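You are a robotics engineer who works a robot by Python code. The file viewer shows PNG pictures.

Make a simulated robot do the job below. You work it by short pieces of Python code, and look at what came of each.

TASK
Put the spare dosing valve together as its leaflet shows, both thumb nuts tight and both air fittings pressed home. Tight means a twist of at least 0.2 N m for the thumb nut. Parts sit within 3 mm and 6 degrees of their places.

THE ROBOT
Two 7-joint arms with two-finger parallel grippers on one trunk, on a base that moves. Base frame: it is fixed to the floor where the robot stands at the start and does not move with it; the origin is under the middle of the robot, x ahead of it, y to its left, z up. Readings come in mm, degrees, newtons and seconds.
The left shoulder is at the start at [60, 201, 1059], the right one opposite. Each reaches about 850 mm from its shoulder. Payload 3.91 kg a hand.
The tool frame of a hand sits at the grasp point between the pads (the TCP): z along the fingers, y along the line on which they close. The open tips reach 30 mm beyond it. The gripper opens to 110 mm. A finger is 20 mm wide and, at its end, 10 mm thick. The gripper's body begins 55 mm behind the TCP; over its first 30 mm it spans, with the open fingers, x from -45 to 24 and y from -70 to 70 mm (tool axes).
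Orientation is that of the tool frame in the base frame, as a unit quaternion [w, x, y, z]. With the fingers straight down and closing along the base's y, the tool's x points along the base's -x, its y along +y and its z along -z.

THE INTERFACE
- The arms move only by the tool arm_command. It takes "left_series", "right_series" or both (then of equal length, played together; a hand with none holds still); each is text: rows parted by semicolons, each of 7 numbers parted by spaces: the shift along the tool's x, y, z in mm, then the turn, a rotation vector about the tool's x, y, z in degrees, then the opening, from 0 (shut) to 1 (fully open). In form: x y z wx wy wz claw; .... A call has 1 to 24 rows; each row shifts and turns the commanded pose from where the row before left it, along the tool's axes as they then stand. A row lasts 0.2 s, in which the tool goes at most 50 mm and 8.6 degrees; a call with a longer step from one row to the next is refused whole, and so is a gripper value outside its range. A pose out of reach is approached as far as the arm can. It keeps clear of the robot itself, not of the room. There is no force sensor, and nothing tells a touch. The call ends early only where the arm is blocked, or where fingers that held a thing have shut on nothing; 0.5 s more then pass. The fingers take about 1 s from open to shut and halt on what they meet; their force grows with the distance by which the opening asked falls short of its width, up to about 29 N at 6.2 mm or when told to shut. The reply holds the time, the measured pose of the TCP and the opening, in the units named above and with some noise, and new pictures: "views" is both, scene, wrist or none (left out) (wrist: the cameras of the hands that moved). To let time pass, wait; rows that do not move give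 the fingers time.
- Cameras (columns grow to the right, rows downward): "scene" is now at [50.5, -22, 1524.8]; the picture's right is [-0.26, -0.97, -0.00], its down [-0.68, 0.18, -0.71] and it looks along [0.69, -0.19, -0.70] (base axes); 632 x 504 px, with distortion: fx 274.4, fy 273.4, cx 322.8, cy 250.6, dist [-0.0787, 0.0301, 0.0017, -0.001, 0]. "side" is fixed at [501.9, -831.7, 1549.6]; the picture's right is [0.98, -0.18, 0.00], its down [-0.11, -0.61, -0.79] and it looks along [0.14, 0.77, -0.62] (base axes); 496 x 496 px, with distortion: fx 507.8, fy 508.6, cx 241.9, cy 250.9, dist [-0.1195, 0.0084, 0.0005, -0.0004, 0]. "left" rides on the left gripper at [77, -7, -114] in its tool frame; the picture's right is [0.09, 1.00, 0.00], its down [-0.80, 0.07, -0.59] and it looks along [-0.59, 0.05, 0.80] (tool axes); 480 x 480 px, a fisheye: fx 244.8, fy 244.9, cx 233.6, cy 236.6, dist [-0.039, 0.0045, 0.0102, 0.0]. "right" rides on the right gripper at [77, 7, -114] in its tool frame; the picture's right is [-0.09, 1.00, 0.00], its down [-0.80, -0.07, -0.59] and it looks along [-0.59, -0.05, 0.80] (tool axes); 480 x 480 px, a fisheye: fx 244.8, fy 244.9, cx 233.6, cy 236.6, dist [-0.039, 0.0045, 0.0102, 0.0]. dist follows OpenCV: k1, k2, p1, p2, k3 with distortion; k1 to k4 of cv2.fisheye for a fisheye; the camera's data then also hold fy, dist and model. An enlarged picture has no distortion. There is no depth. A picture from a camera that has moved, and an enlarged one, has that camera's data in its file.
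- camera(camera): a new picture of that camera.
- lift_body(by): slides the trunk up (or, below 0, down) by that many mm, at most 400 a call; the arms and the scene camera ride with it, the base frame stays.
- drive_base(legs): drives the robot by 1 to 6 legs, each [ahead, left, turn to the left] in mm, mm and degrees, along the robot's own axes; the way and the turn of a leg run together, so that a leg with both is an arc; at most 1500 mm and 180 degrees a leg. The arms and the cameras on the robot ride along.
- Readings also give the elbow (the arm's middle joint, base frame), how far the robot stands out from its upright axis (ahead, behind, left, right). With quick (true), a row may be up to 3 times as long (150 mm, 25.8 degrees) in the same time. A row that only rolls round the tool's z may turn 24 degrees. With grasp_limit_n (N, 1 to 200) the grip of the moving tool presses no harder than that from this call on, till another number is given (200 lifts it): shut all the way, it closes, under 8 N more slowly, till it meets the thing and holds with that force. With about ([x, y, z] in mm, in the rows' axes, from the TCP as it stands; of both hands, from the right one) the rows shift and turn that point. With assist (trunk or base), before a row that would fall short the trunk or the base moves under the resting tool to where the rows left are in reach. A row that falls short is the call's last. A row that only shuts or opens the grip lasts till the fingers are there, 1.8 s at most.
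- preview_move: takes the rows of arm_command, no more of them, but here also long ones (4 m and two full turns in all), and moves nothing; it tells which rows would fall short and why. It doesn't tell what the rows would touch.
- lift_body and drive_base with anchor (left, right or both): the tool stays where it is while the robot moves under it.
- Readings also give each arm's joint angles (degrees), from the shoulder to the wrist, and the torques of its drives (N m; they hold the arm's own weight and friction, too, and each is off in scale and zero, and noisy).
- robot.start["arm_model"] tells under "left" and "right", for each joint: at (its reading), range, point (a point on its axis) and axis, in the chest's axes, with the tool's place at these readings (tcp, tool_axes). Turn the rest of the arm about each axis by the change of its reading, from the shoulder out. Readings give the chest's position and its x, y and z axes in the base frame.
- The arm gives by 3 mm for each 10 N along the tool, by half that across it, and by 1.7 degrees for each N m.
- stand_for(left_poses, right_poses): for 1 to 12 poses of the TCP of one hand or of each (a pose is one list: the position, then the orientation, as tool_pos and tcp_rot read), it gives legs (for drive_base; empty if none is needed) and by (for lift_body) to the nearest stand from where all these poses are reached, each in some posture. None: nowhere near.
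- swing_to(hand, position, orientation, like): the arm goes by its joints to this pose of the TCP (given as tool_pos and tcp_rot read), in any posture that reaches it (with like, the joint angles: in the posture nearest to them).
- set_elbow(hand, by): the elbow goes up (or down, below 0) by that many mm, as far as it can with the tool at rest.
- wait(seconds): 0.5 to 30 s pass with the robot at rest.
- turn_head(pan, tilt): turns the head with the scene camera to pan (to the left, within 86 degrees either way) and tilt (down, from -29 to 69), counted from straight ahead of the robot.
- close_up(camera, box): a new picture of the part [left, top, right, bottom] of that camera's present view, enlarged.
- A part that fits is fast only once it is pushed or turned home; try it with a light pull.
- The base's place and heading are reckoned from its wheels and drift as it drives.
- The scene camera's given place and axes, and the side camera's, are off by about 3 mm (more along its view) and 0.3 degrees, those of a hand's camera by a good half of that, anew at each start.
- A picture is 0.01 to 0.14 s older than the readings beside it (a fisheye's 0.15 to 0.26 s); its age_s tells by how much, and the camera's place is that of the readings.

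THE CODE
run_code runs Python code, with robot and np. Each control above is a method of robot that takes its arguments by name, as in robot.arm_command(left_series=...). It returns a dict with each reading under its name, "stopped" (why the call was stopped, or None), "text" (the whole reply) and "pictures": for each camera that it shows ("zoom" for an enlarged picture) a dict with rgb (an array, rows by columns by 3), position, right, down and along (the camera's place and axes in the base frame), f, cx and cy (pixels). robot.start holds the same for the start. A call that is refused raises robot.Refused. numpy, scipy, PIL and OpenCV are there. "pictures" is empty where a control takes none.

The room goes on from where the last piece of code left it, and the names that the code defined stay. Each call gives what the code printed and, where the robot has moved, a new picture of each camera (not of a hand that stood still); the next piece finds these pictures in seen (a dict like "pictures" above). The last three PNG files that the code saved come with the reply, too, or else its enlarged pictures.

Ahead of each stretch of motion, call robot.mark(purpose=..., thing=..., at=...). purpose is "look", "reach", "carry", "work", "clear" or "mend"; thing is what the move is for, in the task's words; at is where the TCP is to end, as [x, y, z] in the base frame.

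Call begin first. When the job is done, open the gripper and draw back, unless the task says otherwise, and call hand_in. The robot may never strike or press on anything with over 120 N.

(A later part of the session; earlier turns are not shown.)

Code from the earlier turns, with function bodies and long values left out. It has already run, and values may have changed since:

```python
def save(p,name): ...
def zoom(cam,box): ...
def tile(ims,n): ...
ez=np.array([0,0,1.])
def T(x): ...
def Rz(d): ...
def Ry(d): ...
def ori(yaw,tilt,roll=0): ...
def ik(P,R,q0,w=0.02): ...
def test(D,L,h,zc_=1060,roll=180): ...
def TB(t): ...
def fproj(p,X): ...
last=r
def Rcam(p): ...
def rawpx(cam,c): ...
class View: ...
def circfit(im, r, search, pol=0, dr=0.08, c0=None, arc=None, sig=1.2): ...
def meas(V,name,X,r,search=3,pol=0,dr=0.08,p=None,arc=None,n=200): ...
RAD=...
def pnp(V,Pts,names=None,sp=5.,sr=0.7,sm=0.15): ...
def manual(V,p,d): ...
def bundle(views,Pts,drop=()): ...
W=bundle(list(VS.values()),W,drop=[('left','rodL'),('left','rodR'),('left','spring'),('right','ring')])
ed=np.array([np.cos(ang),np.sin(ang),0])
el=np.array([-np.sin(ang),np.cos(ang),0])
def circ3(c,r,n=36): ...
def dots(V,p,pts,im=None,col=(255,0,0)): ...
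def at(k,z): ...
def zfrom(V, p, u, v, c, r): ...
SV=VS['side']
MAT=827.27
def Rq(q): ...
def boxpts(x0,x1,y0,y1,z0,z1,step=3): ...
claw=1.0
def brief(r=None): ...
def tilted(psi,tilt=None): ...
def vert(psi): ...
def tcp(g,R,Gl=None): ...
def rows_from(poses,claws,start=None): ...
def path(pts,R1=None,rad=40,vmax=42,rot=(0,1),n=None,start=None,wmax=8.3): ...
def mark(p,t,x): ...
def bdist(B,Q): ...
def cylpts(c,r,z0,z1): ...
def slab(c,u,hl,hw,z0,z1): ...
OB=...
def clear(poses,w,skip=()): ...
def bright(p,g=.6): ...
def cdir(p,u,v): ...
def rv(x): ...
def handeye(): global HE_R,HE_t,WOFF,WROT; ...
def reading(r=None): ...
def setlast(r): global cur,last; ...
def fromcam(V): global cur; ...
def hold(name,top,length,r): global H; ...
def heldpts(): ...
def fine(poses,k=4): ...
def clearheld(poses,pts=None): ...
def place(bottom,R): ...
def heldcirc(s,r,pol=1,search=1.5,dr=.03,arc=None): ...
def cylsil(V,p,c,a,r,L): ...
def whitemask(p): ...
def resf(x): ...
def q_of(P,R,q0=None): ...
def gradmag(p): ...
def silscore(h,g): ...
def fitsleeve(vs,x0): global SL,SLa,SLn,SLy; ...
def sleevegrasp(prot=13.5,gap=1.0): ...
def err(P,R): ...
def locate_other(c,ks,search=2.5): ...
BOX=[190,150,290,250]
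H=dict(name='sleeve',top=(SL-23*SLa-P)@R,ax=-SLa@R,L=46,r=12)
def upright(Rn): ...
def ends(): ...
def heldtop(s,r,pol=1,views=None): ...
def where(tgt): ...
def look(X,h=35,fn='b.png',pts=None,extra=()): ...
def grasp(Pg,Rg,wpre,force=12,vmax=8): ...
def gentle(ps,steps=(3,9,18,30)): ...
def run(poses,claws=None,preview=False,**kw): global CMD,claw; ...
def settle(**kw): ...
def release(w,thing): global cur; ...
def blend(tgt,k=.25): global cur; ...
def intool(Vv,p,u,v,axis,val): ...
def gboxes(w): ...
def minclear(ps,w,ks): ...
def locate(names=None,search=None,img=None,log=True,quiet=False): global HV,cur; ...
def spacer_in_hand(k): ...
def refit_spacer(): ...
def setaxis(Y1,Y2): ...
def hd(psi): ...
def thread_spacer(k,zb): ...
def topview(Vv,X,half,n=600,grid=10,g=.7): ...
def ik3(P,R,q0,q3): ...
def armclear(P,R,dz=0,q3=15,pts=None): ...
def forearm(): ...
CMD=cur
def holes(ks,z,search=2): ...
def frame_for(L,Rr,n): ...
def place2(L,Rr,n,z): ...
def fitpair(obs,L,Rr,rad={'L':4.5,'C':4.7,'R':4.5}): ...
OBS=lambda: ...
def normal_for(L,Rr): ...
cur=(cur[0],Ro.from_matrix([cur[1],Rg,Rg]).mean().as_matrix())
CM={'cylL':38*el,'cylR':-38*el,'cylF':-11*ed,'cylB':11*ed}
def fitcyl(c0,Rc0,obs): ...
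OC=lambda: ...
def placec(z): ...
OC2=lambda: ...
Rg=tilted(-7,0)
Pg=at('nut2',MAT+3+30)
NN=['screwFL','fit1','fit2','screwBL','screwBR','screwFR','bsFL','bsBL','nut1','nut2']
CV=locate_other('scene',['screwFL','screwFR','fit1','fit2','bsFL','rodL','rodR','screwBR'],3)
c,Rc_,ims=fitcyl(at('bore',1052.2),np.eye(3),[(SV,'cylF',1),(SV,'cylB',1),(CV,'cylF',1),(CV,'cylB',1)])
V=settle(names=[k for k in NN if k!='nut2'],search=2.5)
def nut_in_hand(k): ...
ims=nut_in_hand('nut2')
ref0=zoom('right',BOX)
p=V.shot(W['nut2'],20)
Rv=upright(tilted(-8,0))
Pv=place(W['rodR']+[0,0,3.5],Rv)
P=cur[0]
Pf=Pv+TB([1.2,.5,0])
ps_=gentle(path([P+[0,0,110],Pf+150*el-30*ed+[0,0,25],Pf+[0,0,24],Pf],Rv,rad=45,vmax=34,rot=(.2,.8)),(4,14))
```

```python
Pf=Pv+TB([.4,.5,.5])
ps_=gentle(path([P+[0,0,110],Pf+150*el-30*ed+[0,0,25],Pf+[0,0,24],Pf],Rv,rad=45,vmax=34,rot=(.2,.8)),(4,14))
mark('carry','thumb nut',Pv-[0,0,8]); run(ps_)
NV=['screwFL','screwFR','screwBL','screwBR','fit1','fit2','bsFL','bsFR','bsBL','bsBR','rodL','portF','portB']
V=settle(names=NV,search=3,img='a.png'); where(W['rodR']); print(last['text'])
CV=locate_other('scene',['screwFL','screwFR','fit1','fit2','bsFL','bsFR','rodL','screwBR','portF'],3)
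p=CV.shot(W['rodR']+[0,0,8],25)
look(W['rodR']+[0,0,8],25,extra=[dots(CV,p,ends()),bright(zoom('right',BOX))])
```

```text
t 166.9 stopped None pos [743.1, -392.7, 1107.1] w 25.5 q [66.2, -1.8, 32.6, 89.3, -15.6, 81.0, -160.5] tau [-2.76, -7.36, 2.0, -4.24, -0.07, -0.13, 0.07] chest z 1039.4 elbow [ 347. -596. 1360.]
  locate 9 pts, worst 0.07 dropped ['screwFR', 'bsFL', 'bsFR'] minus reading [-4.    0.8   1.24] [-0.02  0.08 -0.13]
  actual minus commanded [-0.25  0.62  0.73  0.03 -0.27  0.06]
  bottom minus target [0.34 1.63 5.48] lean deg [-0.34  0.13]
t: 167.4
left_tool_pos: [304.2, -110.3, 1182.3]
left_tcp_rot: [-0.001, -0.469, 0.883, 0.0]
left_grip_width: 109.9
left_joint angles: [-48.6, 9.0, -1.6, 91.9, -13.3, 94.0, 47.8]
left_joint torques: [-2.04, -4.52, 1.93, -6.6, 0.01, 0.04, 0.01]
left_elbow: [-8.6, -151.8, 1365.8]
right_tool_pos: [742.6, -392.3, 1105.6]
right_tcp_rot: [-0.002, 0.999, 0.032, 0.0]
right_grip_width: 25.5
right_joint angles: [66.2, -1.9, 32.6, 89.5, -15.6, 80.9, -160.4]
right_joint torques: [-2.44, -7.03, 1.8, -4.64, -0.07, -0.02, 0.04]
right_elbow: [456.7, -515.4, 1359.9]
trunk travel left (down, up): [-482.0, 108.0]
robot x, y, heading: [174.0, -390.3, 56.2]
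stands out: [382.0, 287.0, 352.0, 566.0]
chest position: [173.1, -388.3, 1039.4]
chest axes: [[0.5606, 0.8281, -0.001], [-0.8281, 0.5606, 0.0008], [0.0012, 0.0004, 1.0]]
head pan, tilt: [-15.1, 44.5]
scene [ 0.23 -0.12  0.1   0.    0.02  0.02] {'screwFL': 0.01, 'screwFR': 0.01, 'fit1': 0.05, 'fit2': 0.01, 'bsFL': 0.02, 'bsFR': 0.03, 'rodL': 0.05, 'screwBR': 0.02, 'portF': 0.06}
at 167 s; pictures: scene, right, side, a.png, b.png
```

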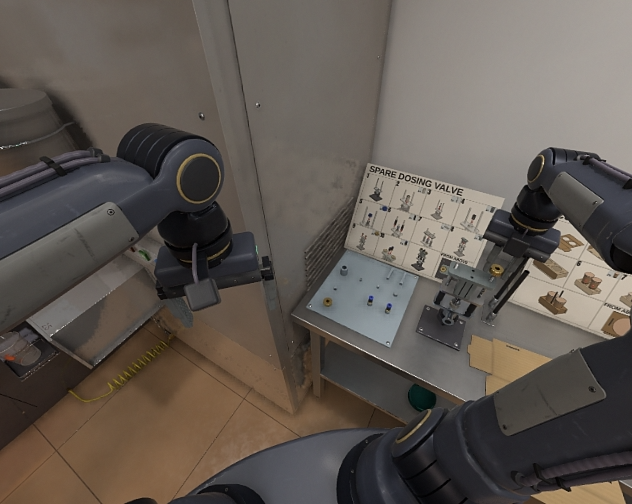

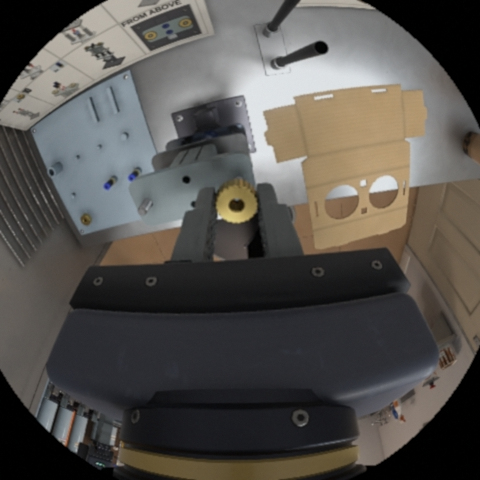

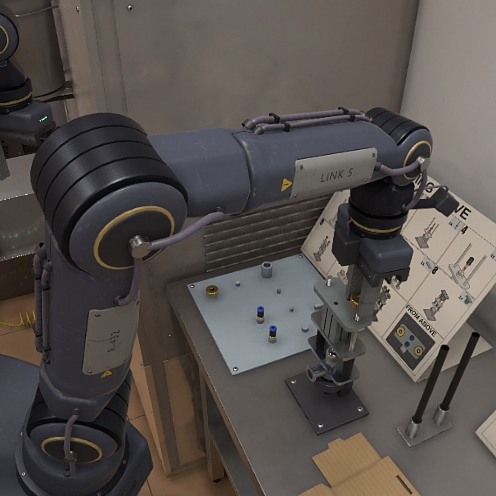

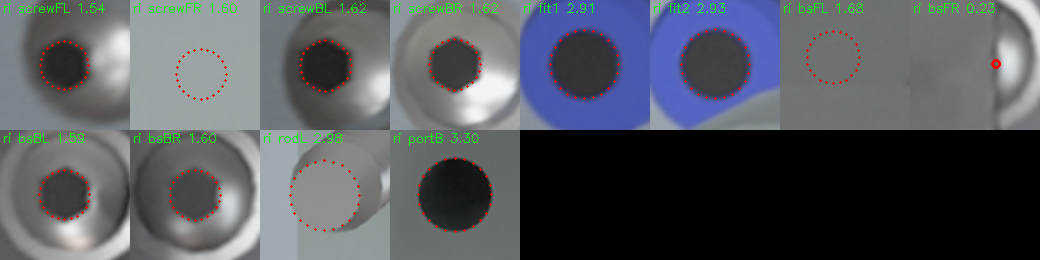

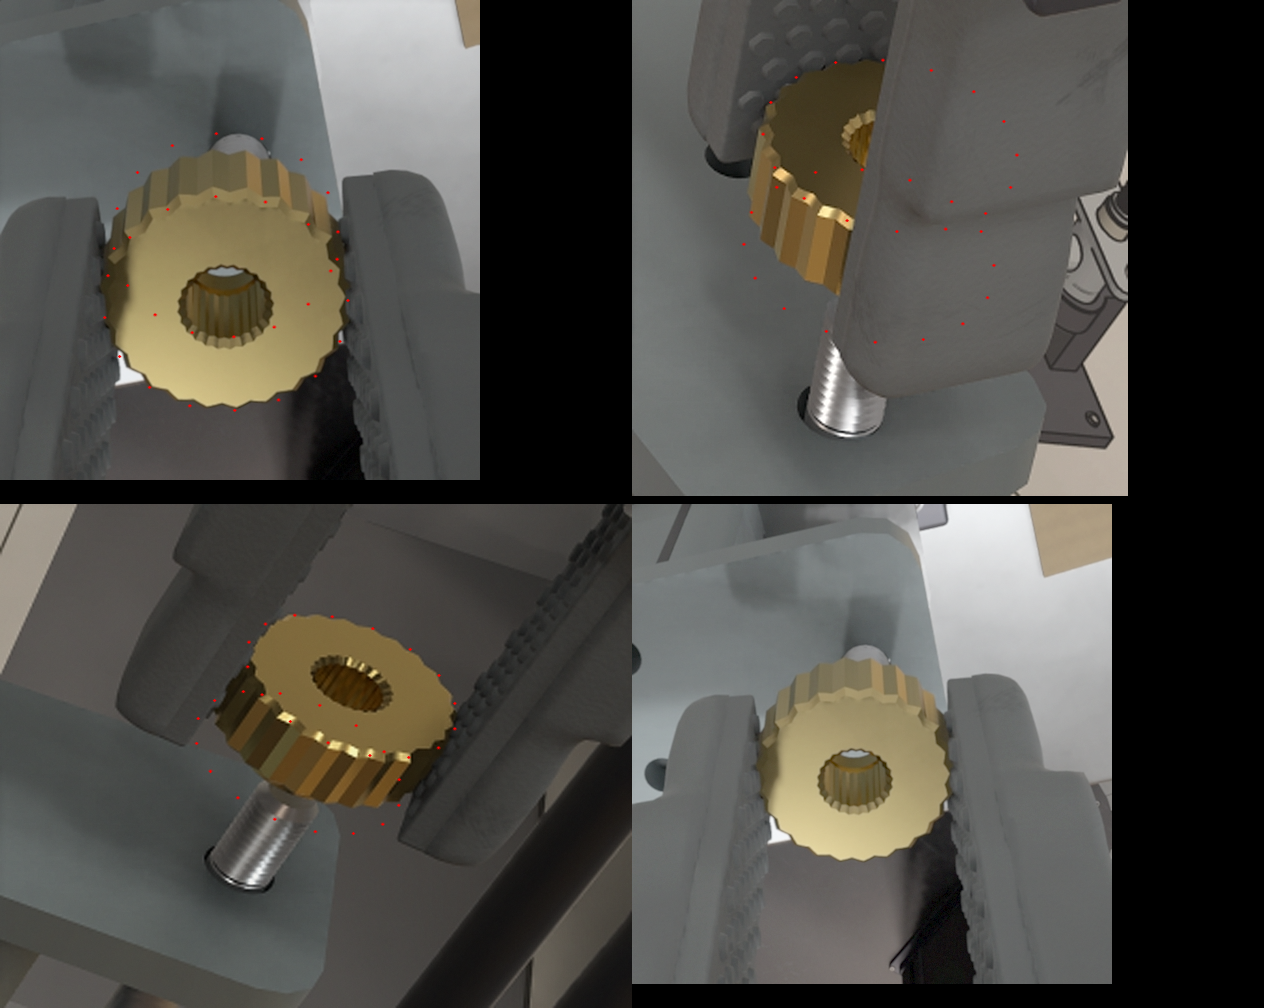

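```python
Rv=upright(tilted(-6,0))
def nutstate(k,fn='b.png',scene=True):
    global V
    V=settle(names=NV,search=3); e=where(W[k]); P,R=cur
    Y,rr,sc,i1=meas(V,'held',P+R@(H['top']-.92*H['ax']),4.25,search=2.5,dr=.02); V.obs.pop('held'); print('  nut shift in tool',(Y-P)@R-(H['top']-.92*H['ax']),'w',last['right_grip_width'],'tau',last['right_joint torques'],'q7',last['right_joint angles'][6])
    if fn: look(W[k]+[0,0,2],25,fn=fn,extra=[dots(CV,CV.shot(W[k]+[0,0,2],25),ends())])
    return e
Pv=place(W['rodR']+[0,0,2],Rv); blend(Pv,.25); run(path([Pv],Rv,n=2))
e=nutstate('rodR',None)
if np.hypot(*e[:2])<1.1:
    Pv=place(W['rodR']+[0,0,.5],Rv); blend(Pv,.4); P1=Pv-[0,0,4.5]
    run([(Pv,Rv),(Pv-[0,0,2],Rv),(P1,Rv)]); e=nutstate('rodR')
```

```text
t 168.1 stopped None pos [741.8, -394.2, 1101.3] w 25.5 q [66.3, -1.9, 32.2, 90.1, -15.5, 80.3, -162.6] tau [-2.69, -7.25, 1.78, -4.38, -0.07, -0.11, 0.07] chest z 1039.4 elbow [ 346. -596. 1360.]
  locate 8 pts, worst 0.05 dropped ['screwFL', 'screwFR', 'bsFL', 'bsFR'] minus reading [-3.68  0.74  2.03] [-0.04  0.07 -0.16]
  actual minus commanded [-0.94  0.26  0.7  -0.09 -0.52 -0.03]
  bottom minus target [-0.53  0.01  1.97] lean deg [-0.25  0.12]
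  nut shift in tool [ 0.16  0.01 -0.  ] w 25.5 tau [-2.36, -6.92, 1.76, -4.57, -0.08, -0.06, 0.06] q7 -162.5
t 169.7 stopped None pos [741.7, -393.2, 1096.2] w 25.5 q [66.2, -1.4, 32.1, 90.5, -15.7, 79.9, -162.3] tau [-2.83, -6.74, 2.24, -4.18, 0.0, -0.01, 0.07] chest z 1039.4 elbow [ 350. -596. 1360.]
  locate 8 pts, worst 0.04 dropped ['screwFR', 'bsFL', 'bsFR'] minus reading [-3.79  0.01  1.88] [ 0.04  0.17 -0.18]
  actual minus commanded [-1.21  0.55  1.31 -0.18 -0.31 -0.13]
  bottom minus target [-0.71  0.28 -3.4 ] lean deg [0.21 0.09]
  nut shift in tool [ 0.39  0.05 -0.  ] w 25.5 tau [-2.61, -6.88, 2.13, -4.28, 0.13, 0.03, 0.04] q7 -162.3
at 170 s; pictures: scene, right, side, b.png
```

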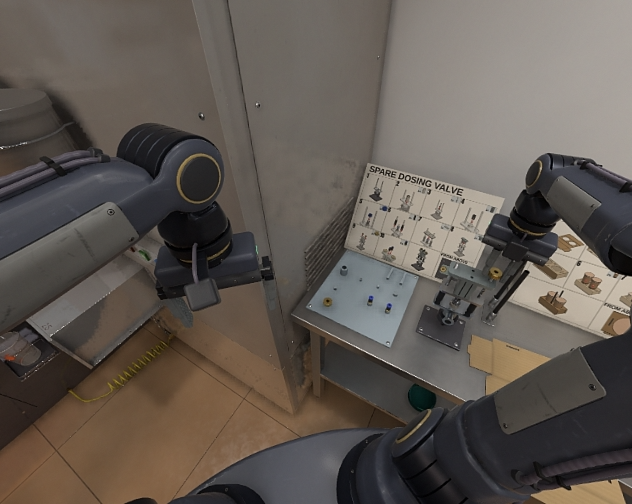

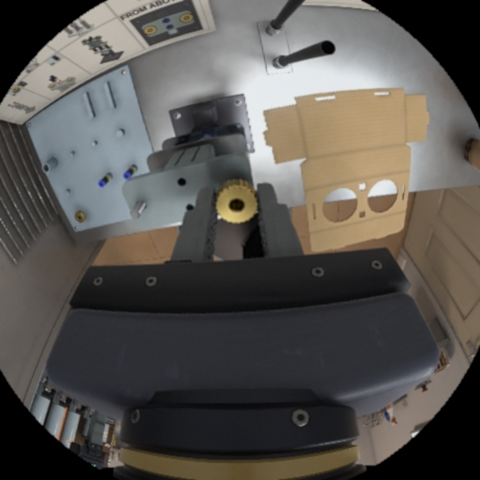

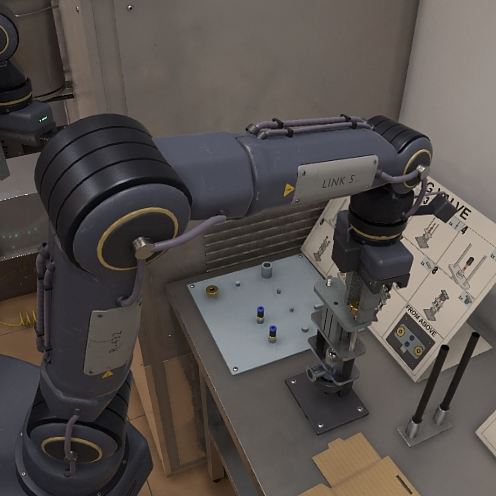

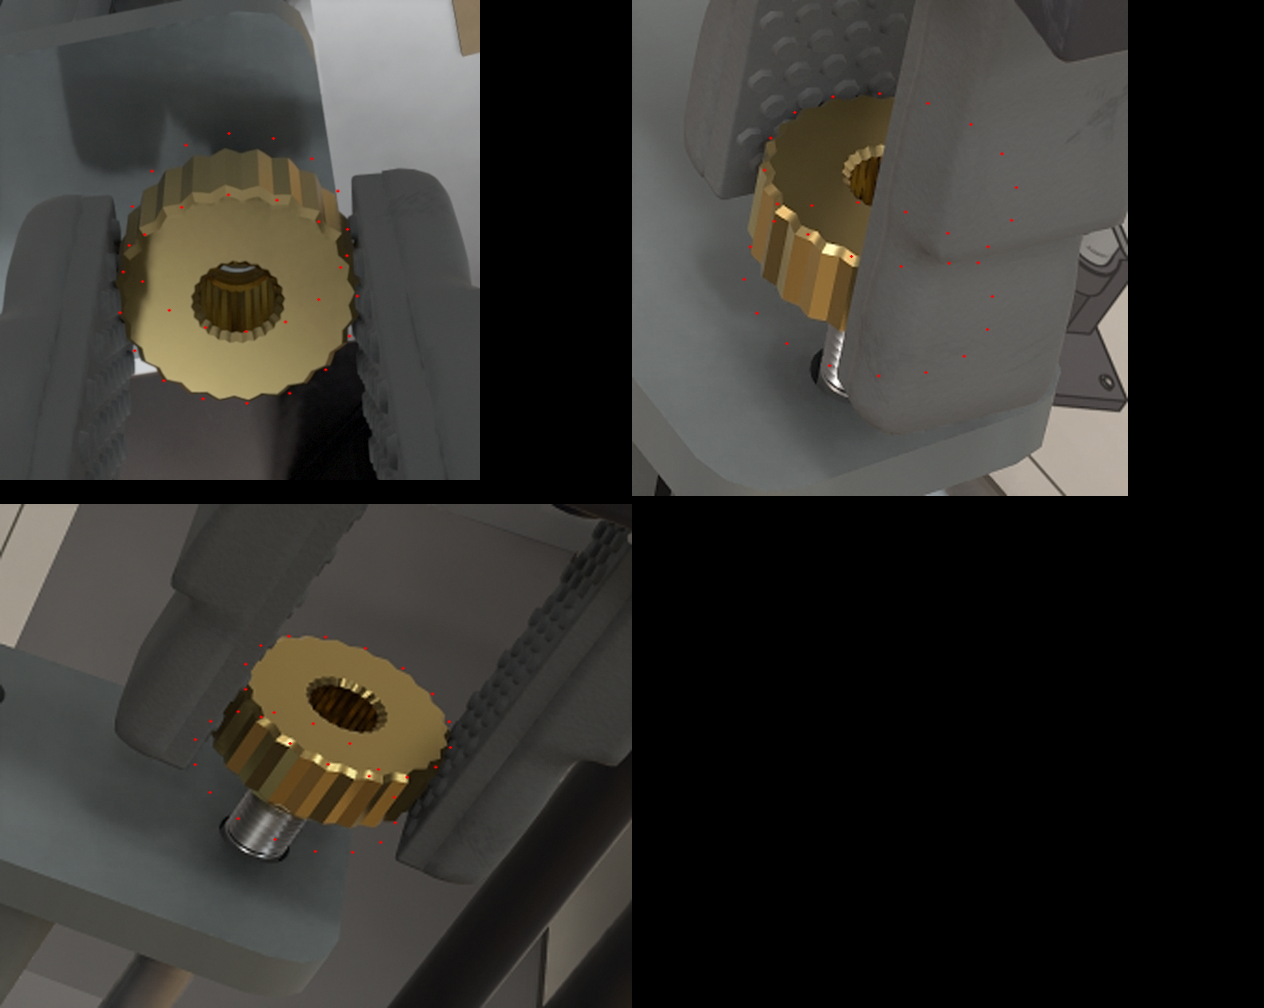

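```python
H['top']=H['top']+[.3,0,0]
mark('work','thumb nut',place(at('rodR',1052.1),Rv))
for i in range(4):
    P,R=cur; z0=P[2]; ex=P+R@(H['top']-H['ax']*H['L'])-W['rodR']; ex[2]=0
    run([(P-.2*ex-[0,0,1.4],R),(P-.4*ex-[0,0,2.8],R)]); e=nutstate('rodR')
    if z0-cur[0][2]<1.7 or last['right_joint torques'][3]>-3.0: break
```

```text
t 170.9 stopped None pos [741.8, -394.6, 1094.3] w 25.5 q [66.3, -1.3, 31.9, 90.9, -15.6, 79.5, -162.5] tau [-1.97, -7.31, 1.36, -4.24, -0.04, 0.0, 0.01] chest z 1039.4 elbow [ 350. -598. 1359.]
  locate 8 pts, worst 0.05 dropped ['screwFL', 'screwFR', 'bsFL'] minus reading [-3.46  0.81  0.87] [ 0.09  0.07 -0.18]
  actual minus commanded [-1.34 -0.13  1.41 -0.11 -0.3  -0.12]
  bottom minus target [-0.41 -0.48 -6.11] lean deg [0.22 0.02]
  nut shift in tool [ 0.06 -0.03 -0.  ] w 25.5 tau [-2.4, -7.08, 1.7, -4.52, -0.16, 0.05, 0.05] q7 -162.5
t 172.0 stopped None pos [743.9, -393.3, 1090.4] w 25.5 q [66.2, -1.1, 31.8, 91.2, -15.8, 78.9, -162.4] tau [-2.36, -6.92, 1.39, -4.38, -0.2, -0.11, 0.04] chest z 1039.4 elbow [ 350. -598. 1358.]
  locate 8 pts, worst 0.05 dropped ['screwFR', 'bsFL', 'bsFR'] minus reading [-5.19 -0.03  1.31] [ 0.1   0.09 -0.18]
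  actual minus commanded [-0.9  -0.3   0.65 -0.1  -0.28 -0.12]
  bottom minus target [ 0.17 -0.46 -9.67] lean deg [0.24 0.02]
  nut shift in tool [-0.16 -0.05  0.  ] w 25.5 tau [-2.23, -7.21, 1.52, -4.55, -0.21, -0.04, 0.04] q7 -162.4
t 173.2 stopped None pos [743.4, -393.7, 1088.6] w 25.5 q [66.2, -1.0, 31.9, 91.5, -15.9, 78.6, -162.1] tau [-2.01, -6.07, 1.06, -4.29, -0.26, -0.14, -0.01] chest z 1039.5 elbow [ 350. -598. 1358.]
  locate 8 pts, worst 0.04 dropped ['screwFR', 'bsFL', 'bsFR'] minus reading [-4.76  0.59  1.6 ] [ 0.04  0.08 -0.19]
  actual minus commanded [-0.94 -0.07  1.93 -0.17 -0.29 -0.14]
  bottom minus target [  0.06  -0.08 -11.18] lean deg [0.23 0.08]
  nut shift in tool [-0.1 -0.1  0. ] w 25.5 tau [-2.02, -6.31, 1.11, -4.06, -0.27, -0.18, 0.03] q7 -162.2
at 174 s; pictures: scene, right, side, b.png
```

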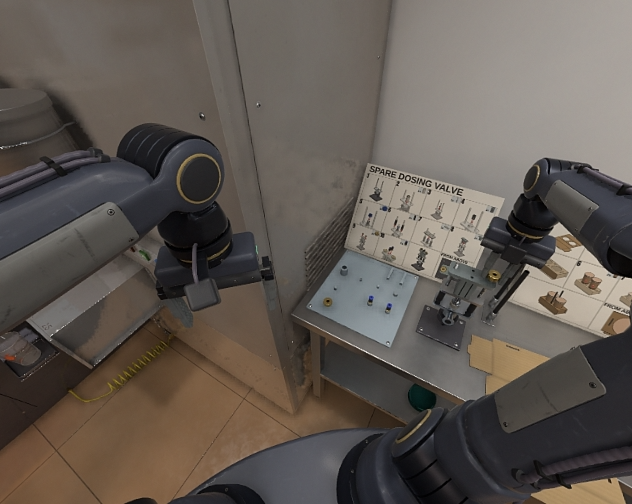

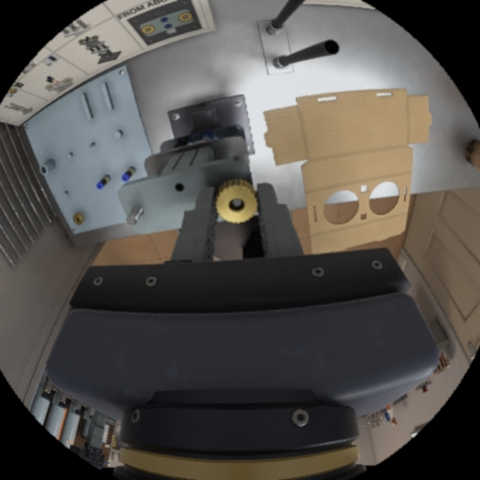

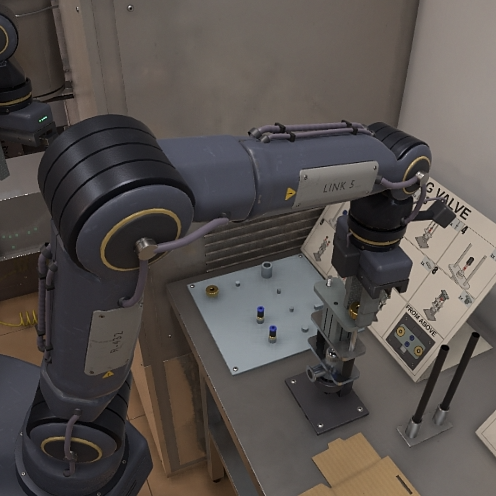

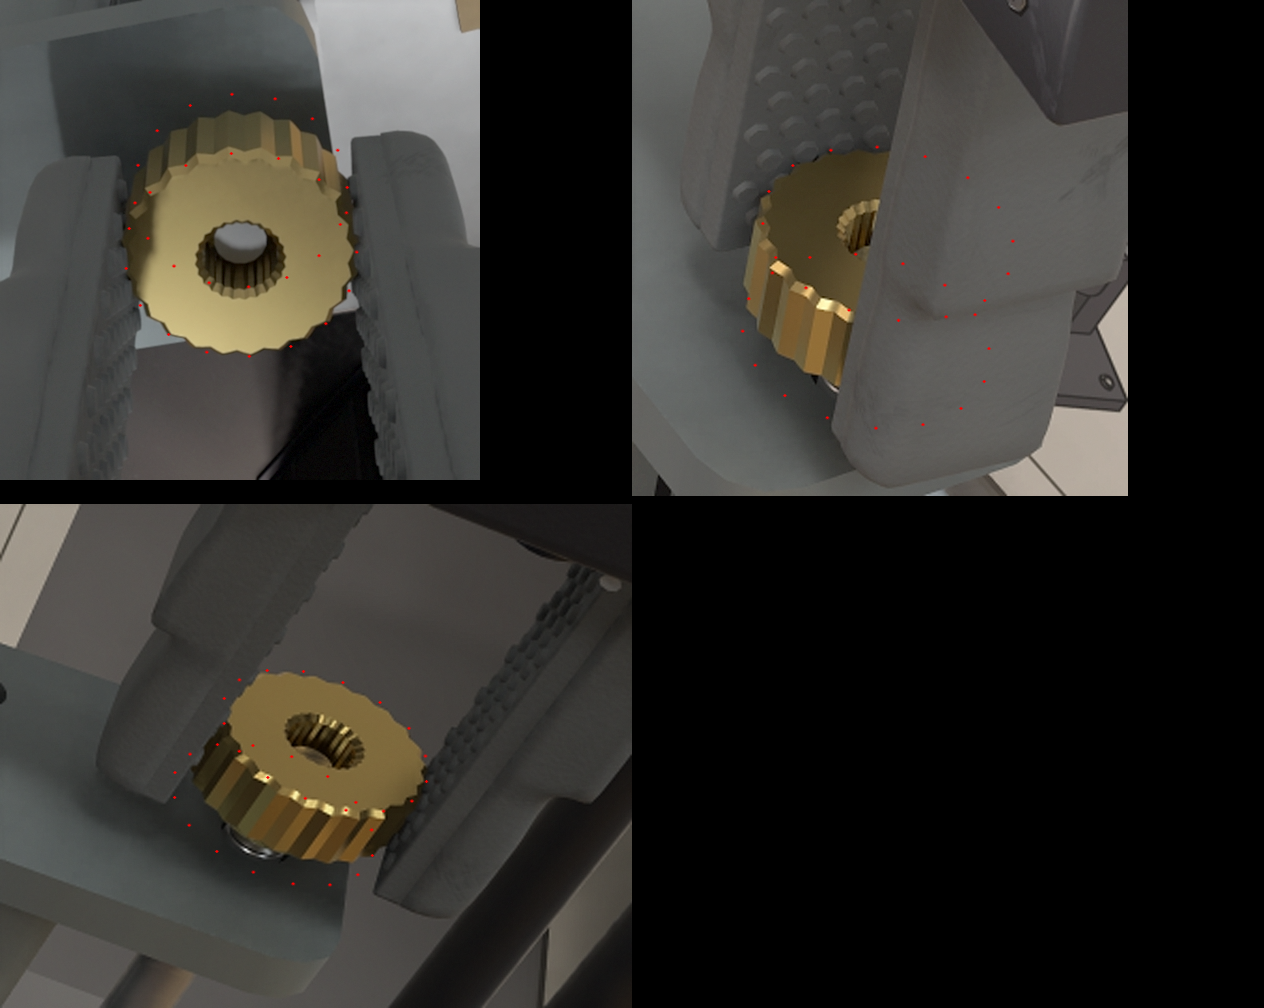

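```python
P,R=cur; run([(P-[0,0,2.0],R)]); e=nutstate('rodR',None); save(zoom('right',BOX),'b.png')
```

```text
t 174.0 stopped None pos [743.4, -393.7, 1088.6] w 25.5 q [66.2, -0.9, 31.8, 91.5, -15.9, 78.6, -162.2] tau [-1.97, -5.59, 0.65, -3.32, -0.32, -0.27, 0.05] chest z 1039.4 elbow [ 350. -598. 1358.]
  locate 7 pts, worst 0.04 dropped ['screwFL', 'screwFR', 'bsFL', 'bsFR'] minus reading [-4.76  0.58  1.6 ] [ 0.05  0.17 -0.18]
  actual minus commanded [-0.93 -0.08  3.93 -0.17 -0.31 -0.13]
  bottom minus target [  0.07  -0.08 -11.18] lean deg [0.21 0.08]
  nut shift in tool [-0.1 -0.1  0. ] w 25.5 tau [-1.81, -5.78, 0.85, -3.53, -0.26, -0.17, 0.03] q7 -162.2
at 175 s; pictures: scene, side, b.png
```

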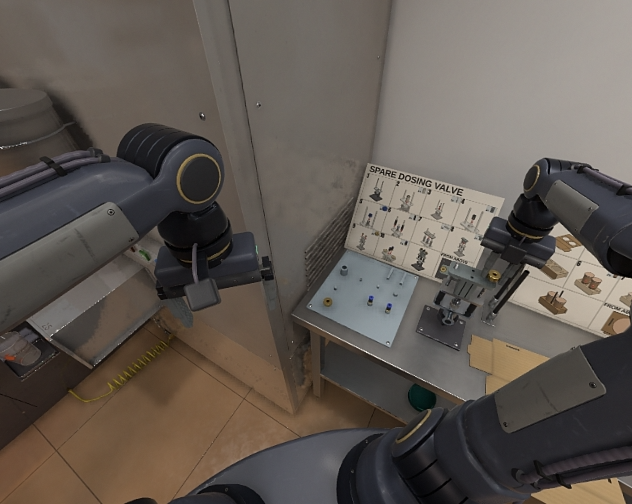

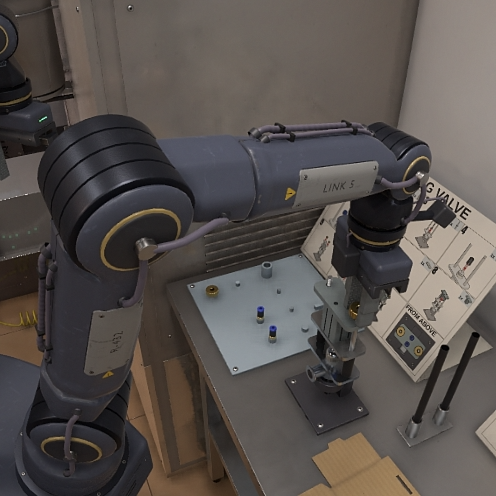

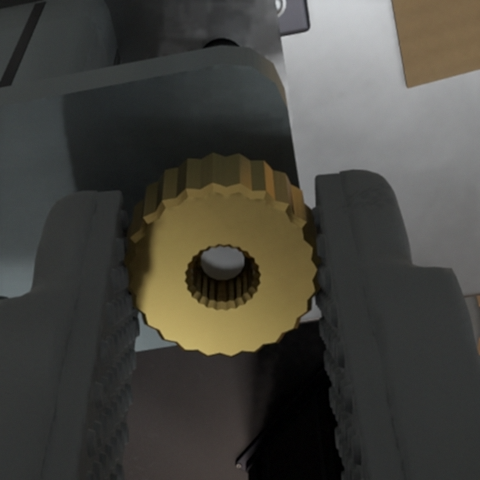

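```python
def roll(deg,dz=0,cl=None,step=22,about=None,shift=(0,0),pre=(),post=(),**kw):
    # turn about the tool's z through the point about (tool axes); dz along the tool's z
    global claw,CMD
    cl=claw if cl is None else cl; n=int(np.ceil(abs(deg)/step)); ab=np.zeros(3) if about is None else np.array(about,float)
    rows=list(pre)+['0 0 %.4f 0 0 %.3f %.4f'%(dz/n,deg/n,cl)]*n+list(post)
    if about is not None: kw['about']=[round(float(v),2) for v in ab]
    r=robot.arm_command(right_series='; '.join(rows),**kw); setlast(r)
    P,R=CMD; A=P+R@ab
    for row in rows:
        v=[float(x) for x in row.split()]; A=A+R@v[:3]; R=R@rv(v[3:6]); claw=v[6]
    CMD=(A-R@ab,R)
    if r['stopped']: print(r['text']); CMD=cur
    brief(); return r
def nutaxis():
    P,R=cur; a=(at(ROD,(P+R@H['top'])[2]-5)-P)@R; return a
ROD='rodR'; ab=nutaxis(); print(ab,H['top'])
roll(320,dz=.3,about=(ab+H['top'])/2,step=20)
e=nutstate('rodR')
```

```text
[ 1.77 -0.06 22.21] [ 1.85 -0.03 17.21]
t 178.2 stopped None pos [743.2, -394.4, 1087.8] w 25.5 q [56.4, -0.9, 21.8, 91.6, -15.9, 78.3, 157.6] tau [-2.06, -6.57, 0.72, -4.07, -0.47, -0.39, 0.08] chest z 1039.4 elbow [ 352. -600. 1359.]
  locate 7 pts, worst 0.03 dropped ['screwFR', 'bsFL', 'bsFR'] minus reading [-4.17 -0.02  0.86] [-0.17 -0.04 -0.14]
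  actual minus commanded [-1.   -0.14  2.71  0.01 -0.37 -0.15]
  bottom minus target [  0.07   0.08 -12.7 ] lean deg [ 0.04 -0.42]
  nut shift in tool [-0.32 -0.08  0.  ] w 25.5 tau [-1.81, -6.39, 0.84, -4.2, -0.4, -0.2, 0.03] q7 157.6
at 179 s; pictures: scene, right, side, b.png
```

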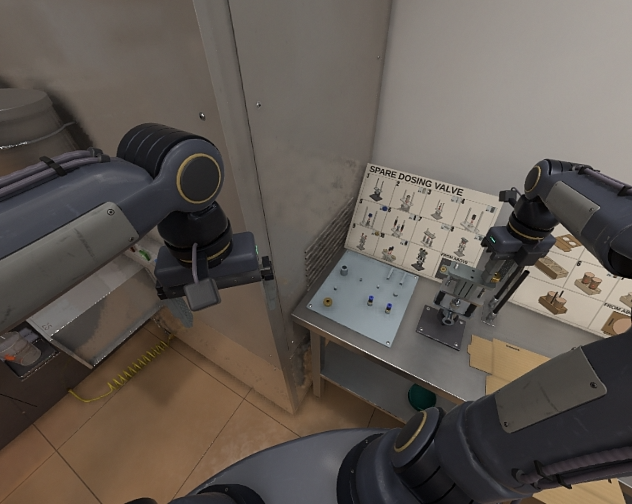

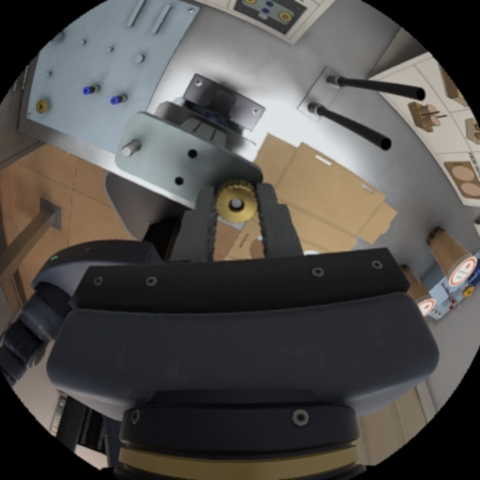

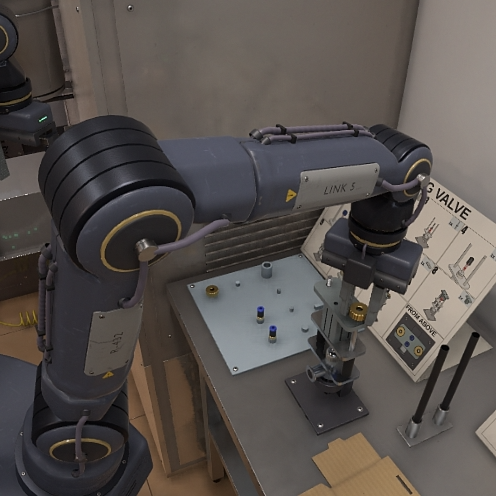

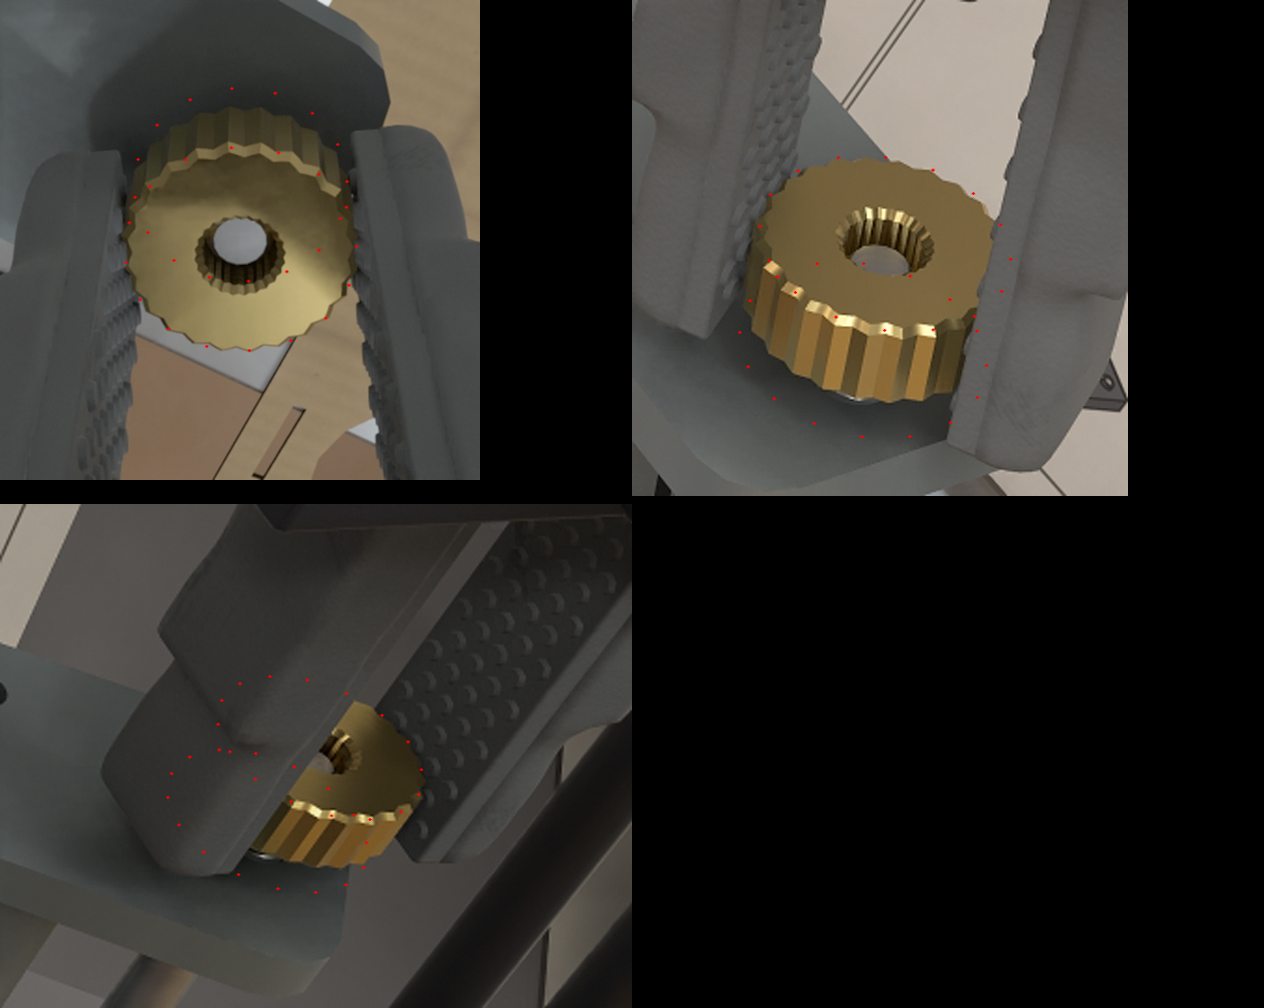

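```python
def nutz(k,views=None,z0=None):
    # height of the nut's top, from its bore's edge, as it is on the rod's axis
    out=[]
    for Vv in views or (HV,):
        X=at(k,z0-.92); Y,rr,sc,im=meas(Vv,'held',X,4.25,search=1.5,dr=.02); Vv.obs.pop('held'); o=Vv.o; d=Y-o
        t=(W[k]-o)[:2]@d[:2]/(d[:2]@d[:2]); out.append(round(float((o+t*d)[2]+.92),2))
    return out
def windback(ztop,deg,off):
    # open, centre the tool's axis on the rod, roll back
    tgt=at(ROD,ztop+17)-TB(off); d=(tgt-CMD[0])@CMD[1]; c=33/110
    roll(-deg,cl=c,step=23,pre=['0 0 0 0 0 0 %.4f'%c,'%.3f %.3f %.3f 0 0 -5 %.4f'%(*d,c)])
ztop=(cur[0]+cur[1]@H['top'])[2]; print(ztop)
windback(ztop,315,(-.9,0,.7)); V=settle(names=NV,search=3); print('  axis off',T(cur[0]+cur[1]@[0,0,22]-at(ROD,ztop-5)),'nut top',nutz(ROD,(HV,CV),ztop))
look(W[ROD],25,pts=circ3(at(ROD,ztop),12.5,24))
```

```text
1071.4478671467134
t 183.0 stopped None pos [743.3, -392.1, 1087.3] w 32.9 q [45.7, -0.5, 11.7, 91.4, -16.2, 78.6, -162.1] tau [-2.24, -7.14, 1.6, -4.13, 0.0, -0.11, 0.04] chest z 1039.4 elbow [ 356. -600. 1358.]
  locate 8 pts, worst 0.06 dropped ['screwFR', 'bsFL', 'bsFR'] minus reading [-3.63 -0.2   1.16] [ 0.14 -0.02 -0.03]
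  actual minus commanded [-1.2   0.76  0.81  0.08 -0.18 -0.08]
  axis off [-0.58  0.94  0.11] nut top [1071.93, 1071.7]
at 183 s; pictures: scene, right, side, b.png
```

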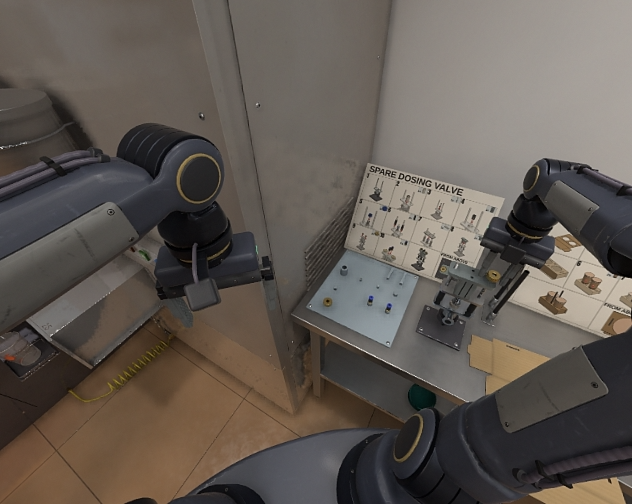

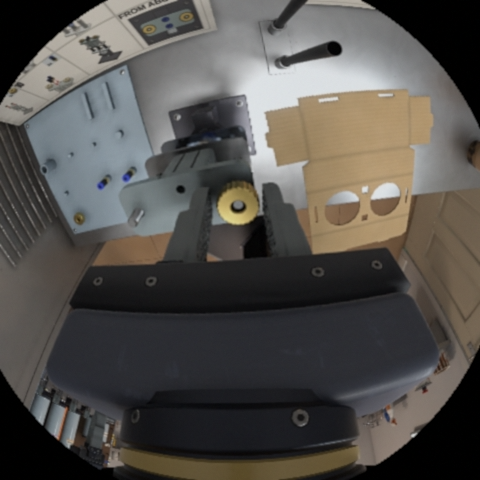

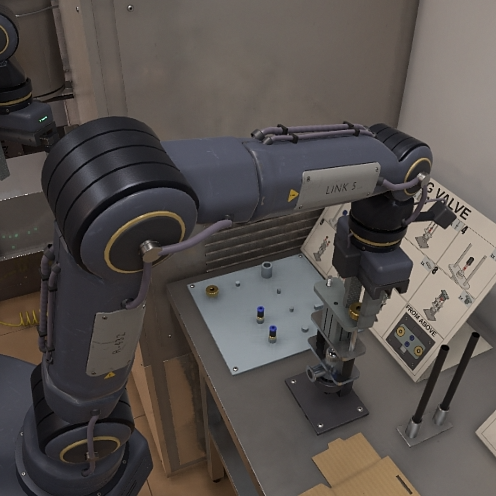

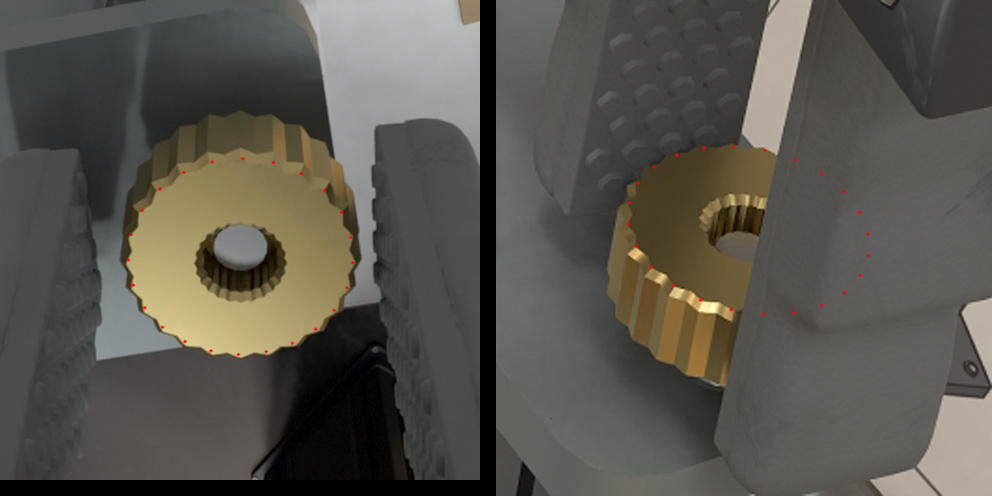

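```python
def regrip(ztop,k=.6,force=20):
    global H
    P,R=cur; e=P+R@[0,0,22]-at(ROD,ztop-5); e[2]=0
    run([(P-k*e,R),(P-k*e,R)],[30/110,0.0],grasp_limit_n=force)
    V=locate(names=NV,search=3,quiet=True); P,R=cur; H=dict(name='nut',top=(at(ROD,ztop)-P)@R,ax=ez@R,L=16,r=13); print('  nut in tool',H['top'])
ztop=1071.6; regrip(ztop)
roll(322,dz=1.3,about=nutaxis(),step=21); e=nutstate('rodR'); print('nut top',nutz(ROD,(HV,SV),ztop-1.3))
```

```text
t 184.3 stopped None pos [745.1, -393.0, 1087.4] w 25.9 q [45.8, -0.4, 11.7, 91.2, -16.2, 78.7, -161.9] tau [-2.93, -6.42, 2.45, -3.44, 0.09, -0.03, 0.09] chest z 1039.4 elbow [ 356. -601. 1356.]
  nut in tool [ 0.13 -0.06 17.06]
t 188.0 stopped None pos [744.6, -394.1, 1086.8] w 25.9 q [40.6, -0.5, 6.5, 91.5, -16.2, 78.3, 160.0] tau [-2.51, -6.3, 2.05, -3.57, 0.1, -0.1, 0.0] chest z 1039.4 elbow [ 359. -602. 1357.]
  locate 7 pts, worst 0.03 dropped ['screwFR', 'bsFL', 'bsFR'] minus reading [-4.4   0.84  0.67] [-0.12  0.04 -0.08]
  actual minus commanded [-1.25  0.33  1.02  0.07 -0.31 -0.1 ]
  bottom minus target [  0.02   0.08 -13.74] lean deg [-0.33 -0.64]
  nut shift in tool [-0.08 -0.06  0.  ] w 25.9 tau [-2.04, -5.92, 1.27, -4.02, -0.17, -0.16, 0.02] q7 159.9
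nut top [1070.7, 1070.61]
at 188 s; pictures: scene, right, side, b.png
```

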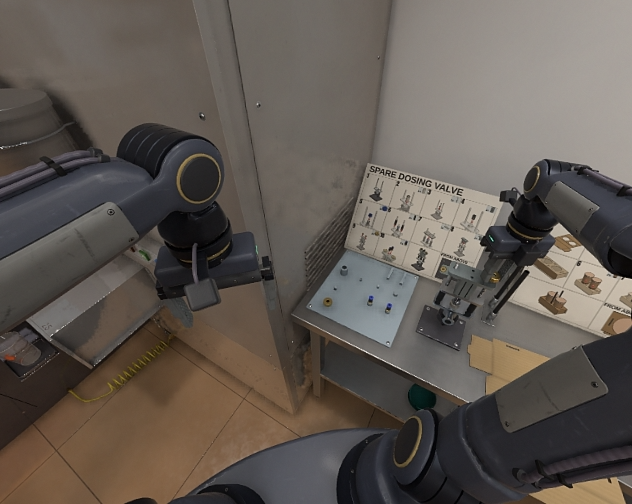

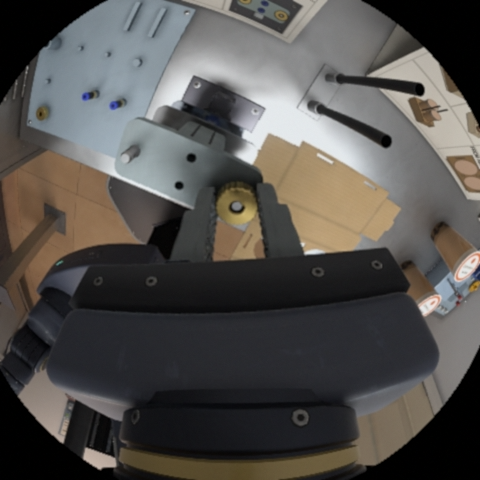

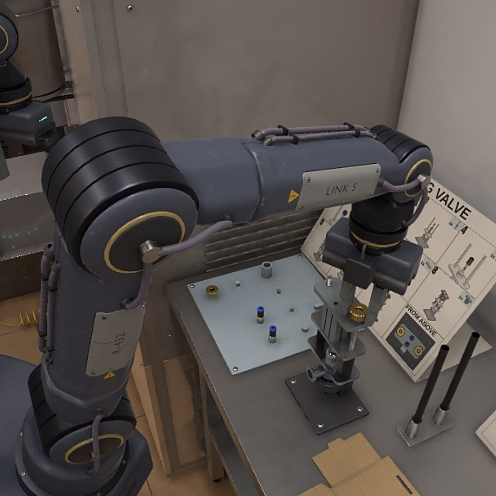

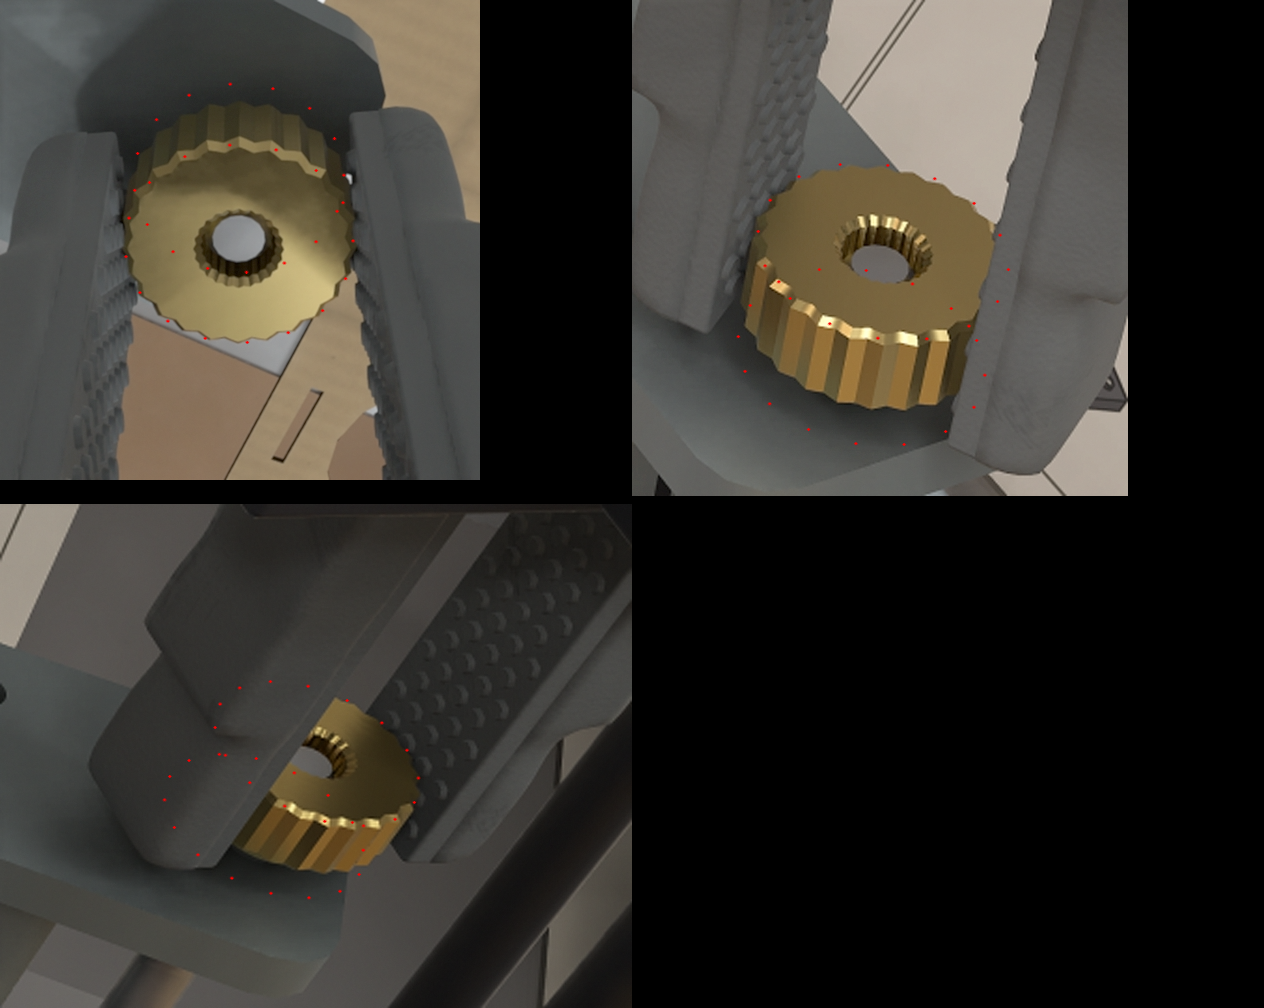

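```python
def stroke(ztop,deg=324,back=None,off=(-1.3,.5,.8),force=20):
    global V
    back=last['right_joint angles'][6]+163-5 if back is None else back
    windback(ztop,back,off); V=locate(names=NV,search=3,quiet=True); print('  axis off',T(cur[0]+cur[1]@[0,0,22]-at(ROD,ztop-5)))
    regrip(ztop,k=.5,force=force); roll(deg,dz=deg/360*1.25,about=nutaxis(),step=22)
    e=nutstate(ROD); z=nutz(ROD,(HV,SV),ztop-deg/360*1.25); print('nut top',z); return z
z=stroke(1070.6)
```

```text
t 192.6 stopped None pos [746.0, -393.2, 1084.6] w 33.2 q [34.0, -0.3, 0.0, 91.4, -16.7, 78.4, -162.7] tau [-2.25, -6.05, 1.61, -4.62, 0.01, -0.03, 0.01] chest z 1039.4 elbow [ 357. -600. 1358.]
  axis off [ 3.38  0.76 -0.82]
t 193.6 stopped None pos [742.4, -393.4, 1085.4] w 26.1 q [34.0, -0.9, -0.1, 92.0, -16.4, 77.9, -163.0] tau [-1.8, -6.67, 1.0, -4.19, -0.43, 0.27, 0.06] chest z 1039.4 elbow [ 354. -600. 1359.]
  nut in tool [ 0.92 -0.04 16.53]
t 197.0 stopped None pos [744.2, -394.7, 1084.0] w 26.1 q [31.5, -0.6, -2.8, 91.8, -16.2, 78.2, 161.1] tau [-1.74, -6.17, 0.38, -4.25, -0.77, 0.31, 0.08] chest z 1039.4 elbow [ 356. -601. 1356.]
  locate 7 pts, worst 0.04 dropped ['screwFR', 'bsFL', 'bsFR'] minus reading [-4.36  0.98  2.1 ] [-0.15 -0.08 -0.24]
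  actual minus commanded [-0.28  0.74  0.45  0.01 -0.2  -0.14]
  bottom minus target [ -0.04   0.01 -14.59] lean deg [ 0.22 -0.32]
  nut shift in tool [-0.02 -0.06  0.  ] w 26.1 tau [-1.44, -6.34, 0.32, -4.27, -0.59, 0.26, 0.05] q7 161.1
nut top [1069.66, 1069.39]
at 198 s; pictures: scene, side, b.png
```

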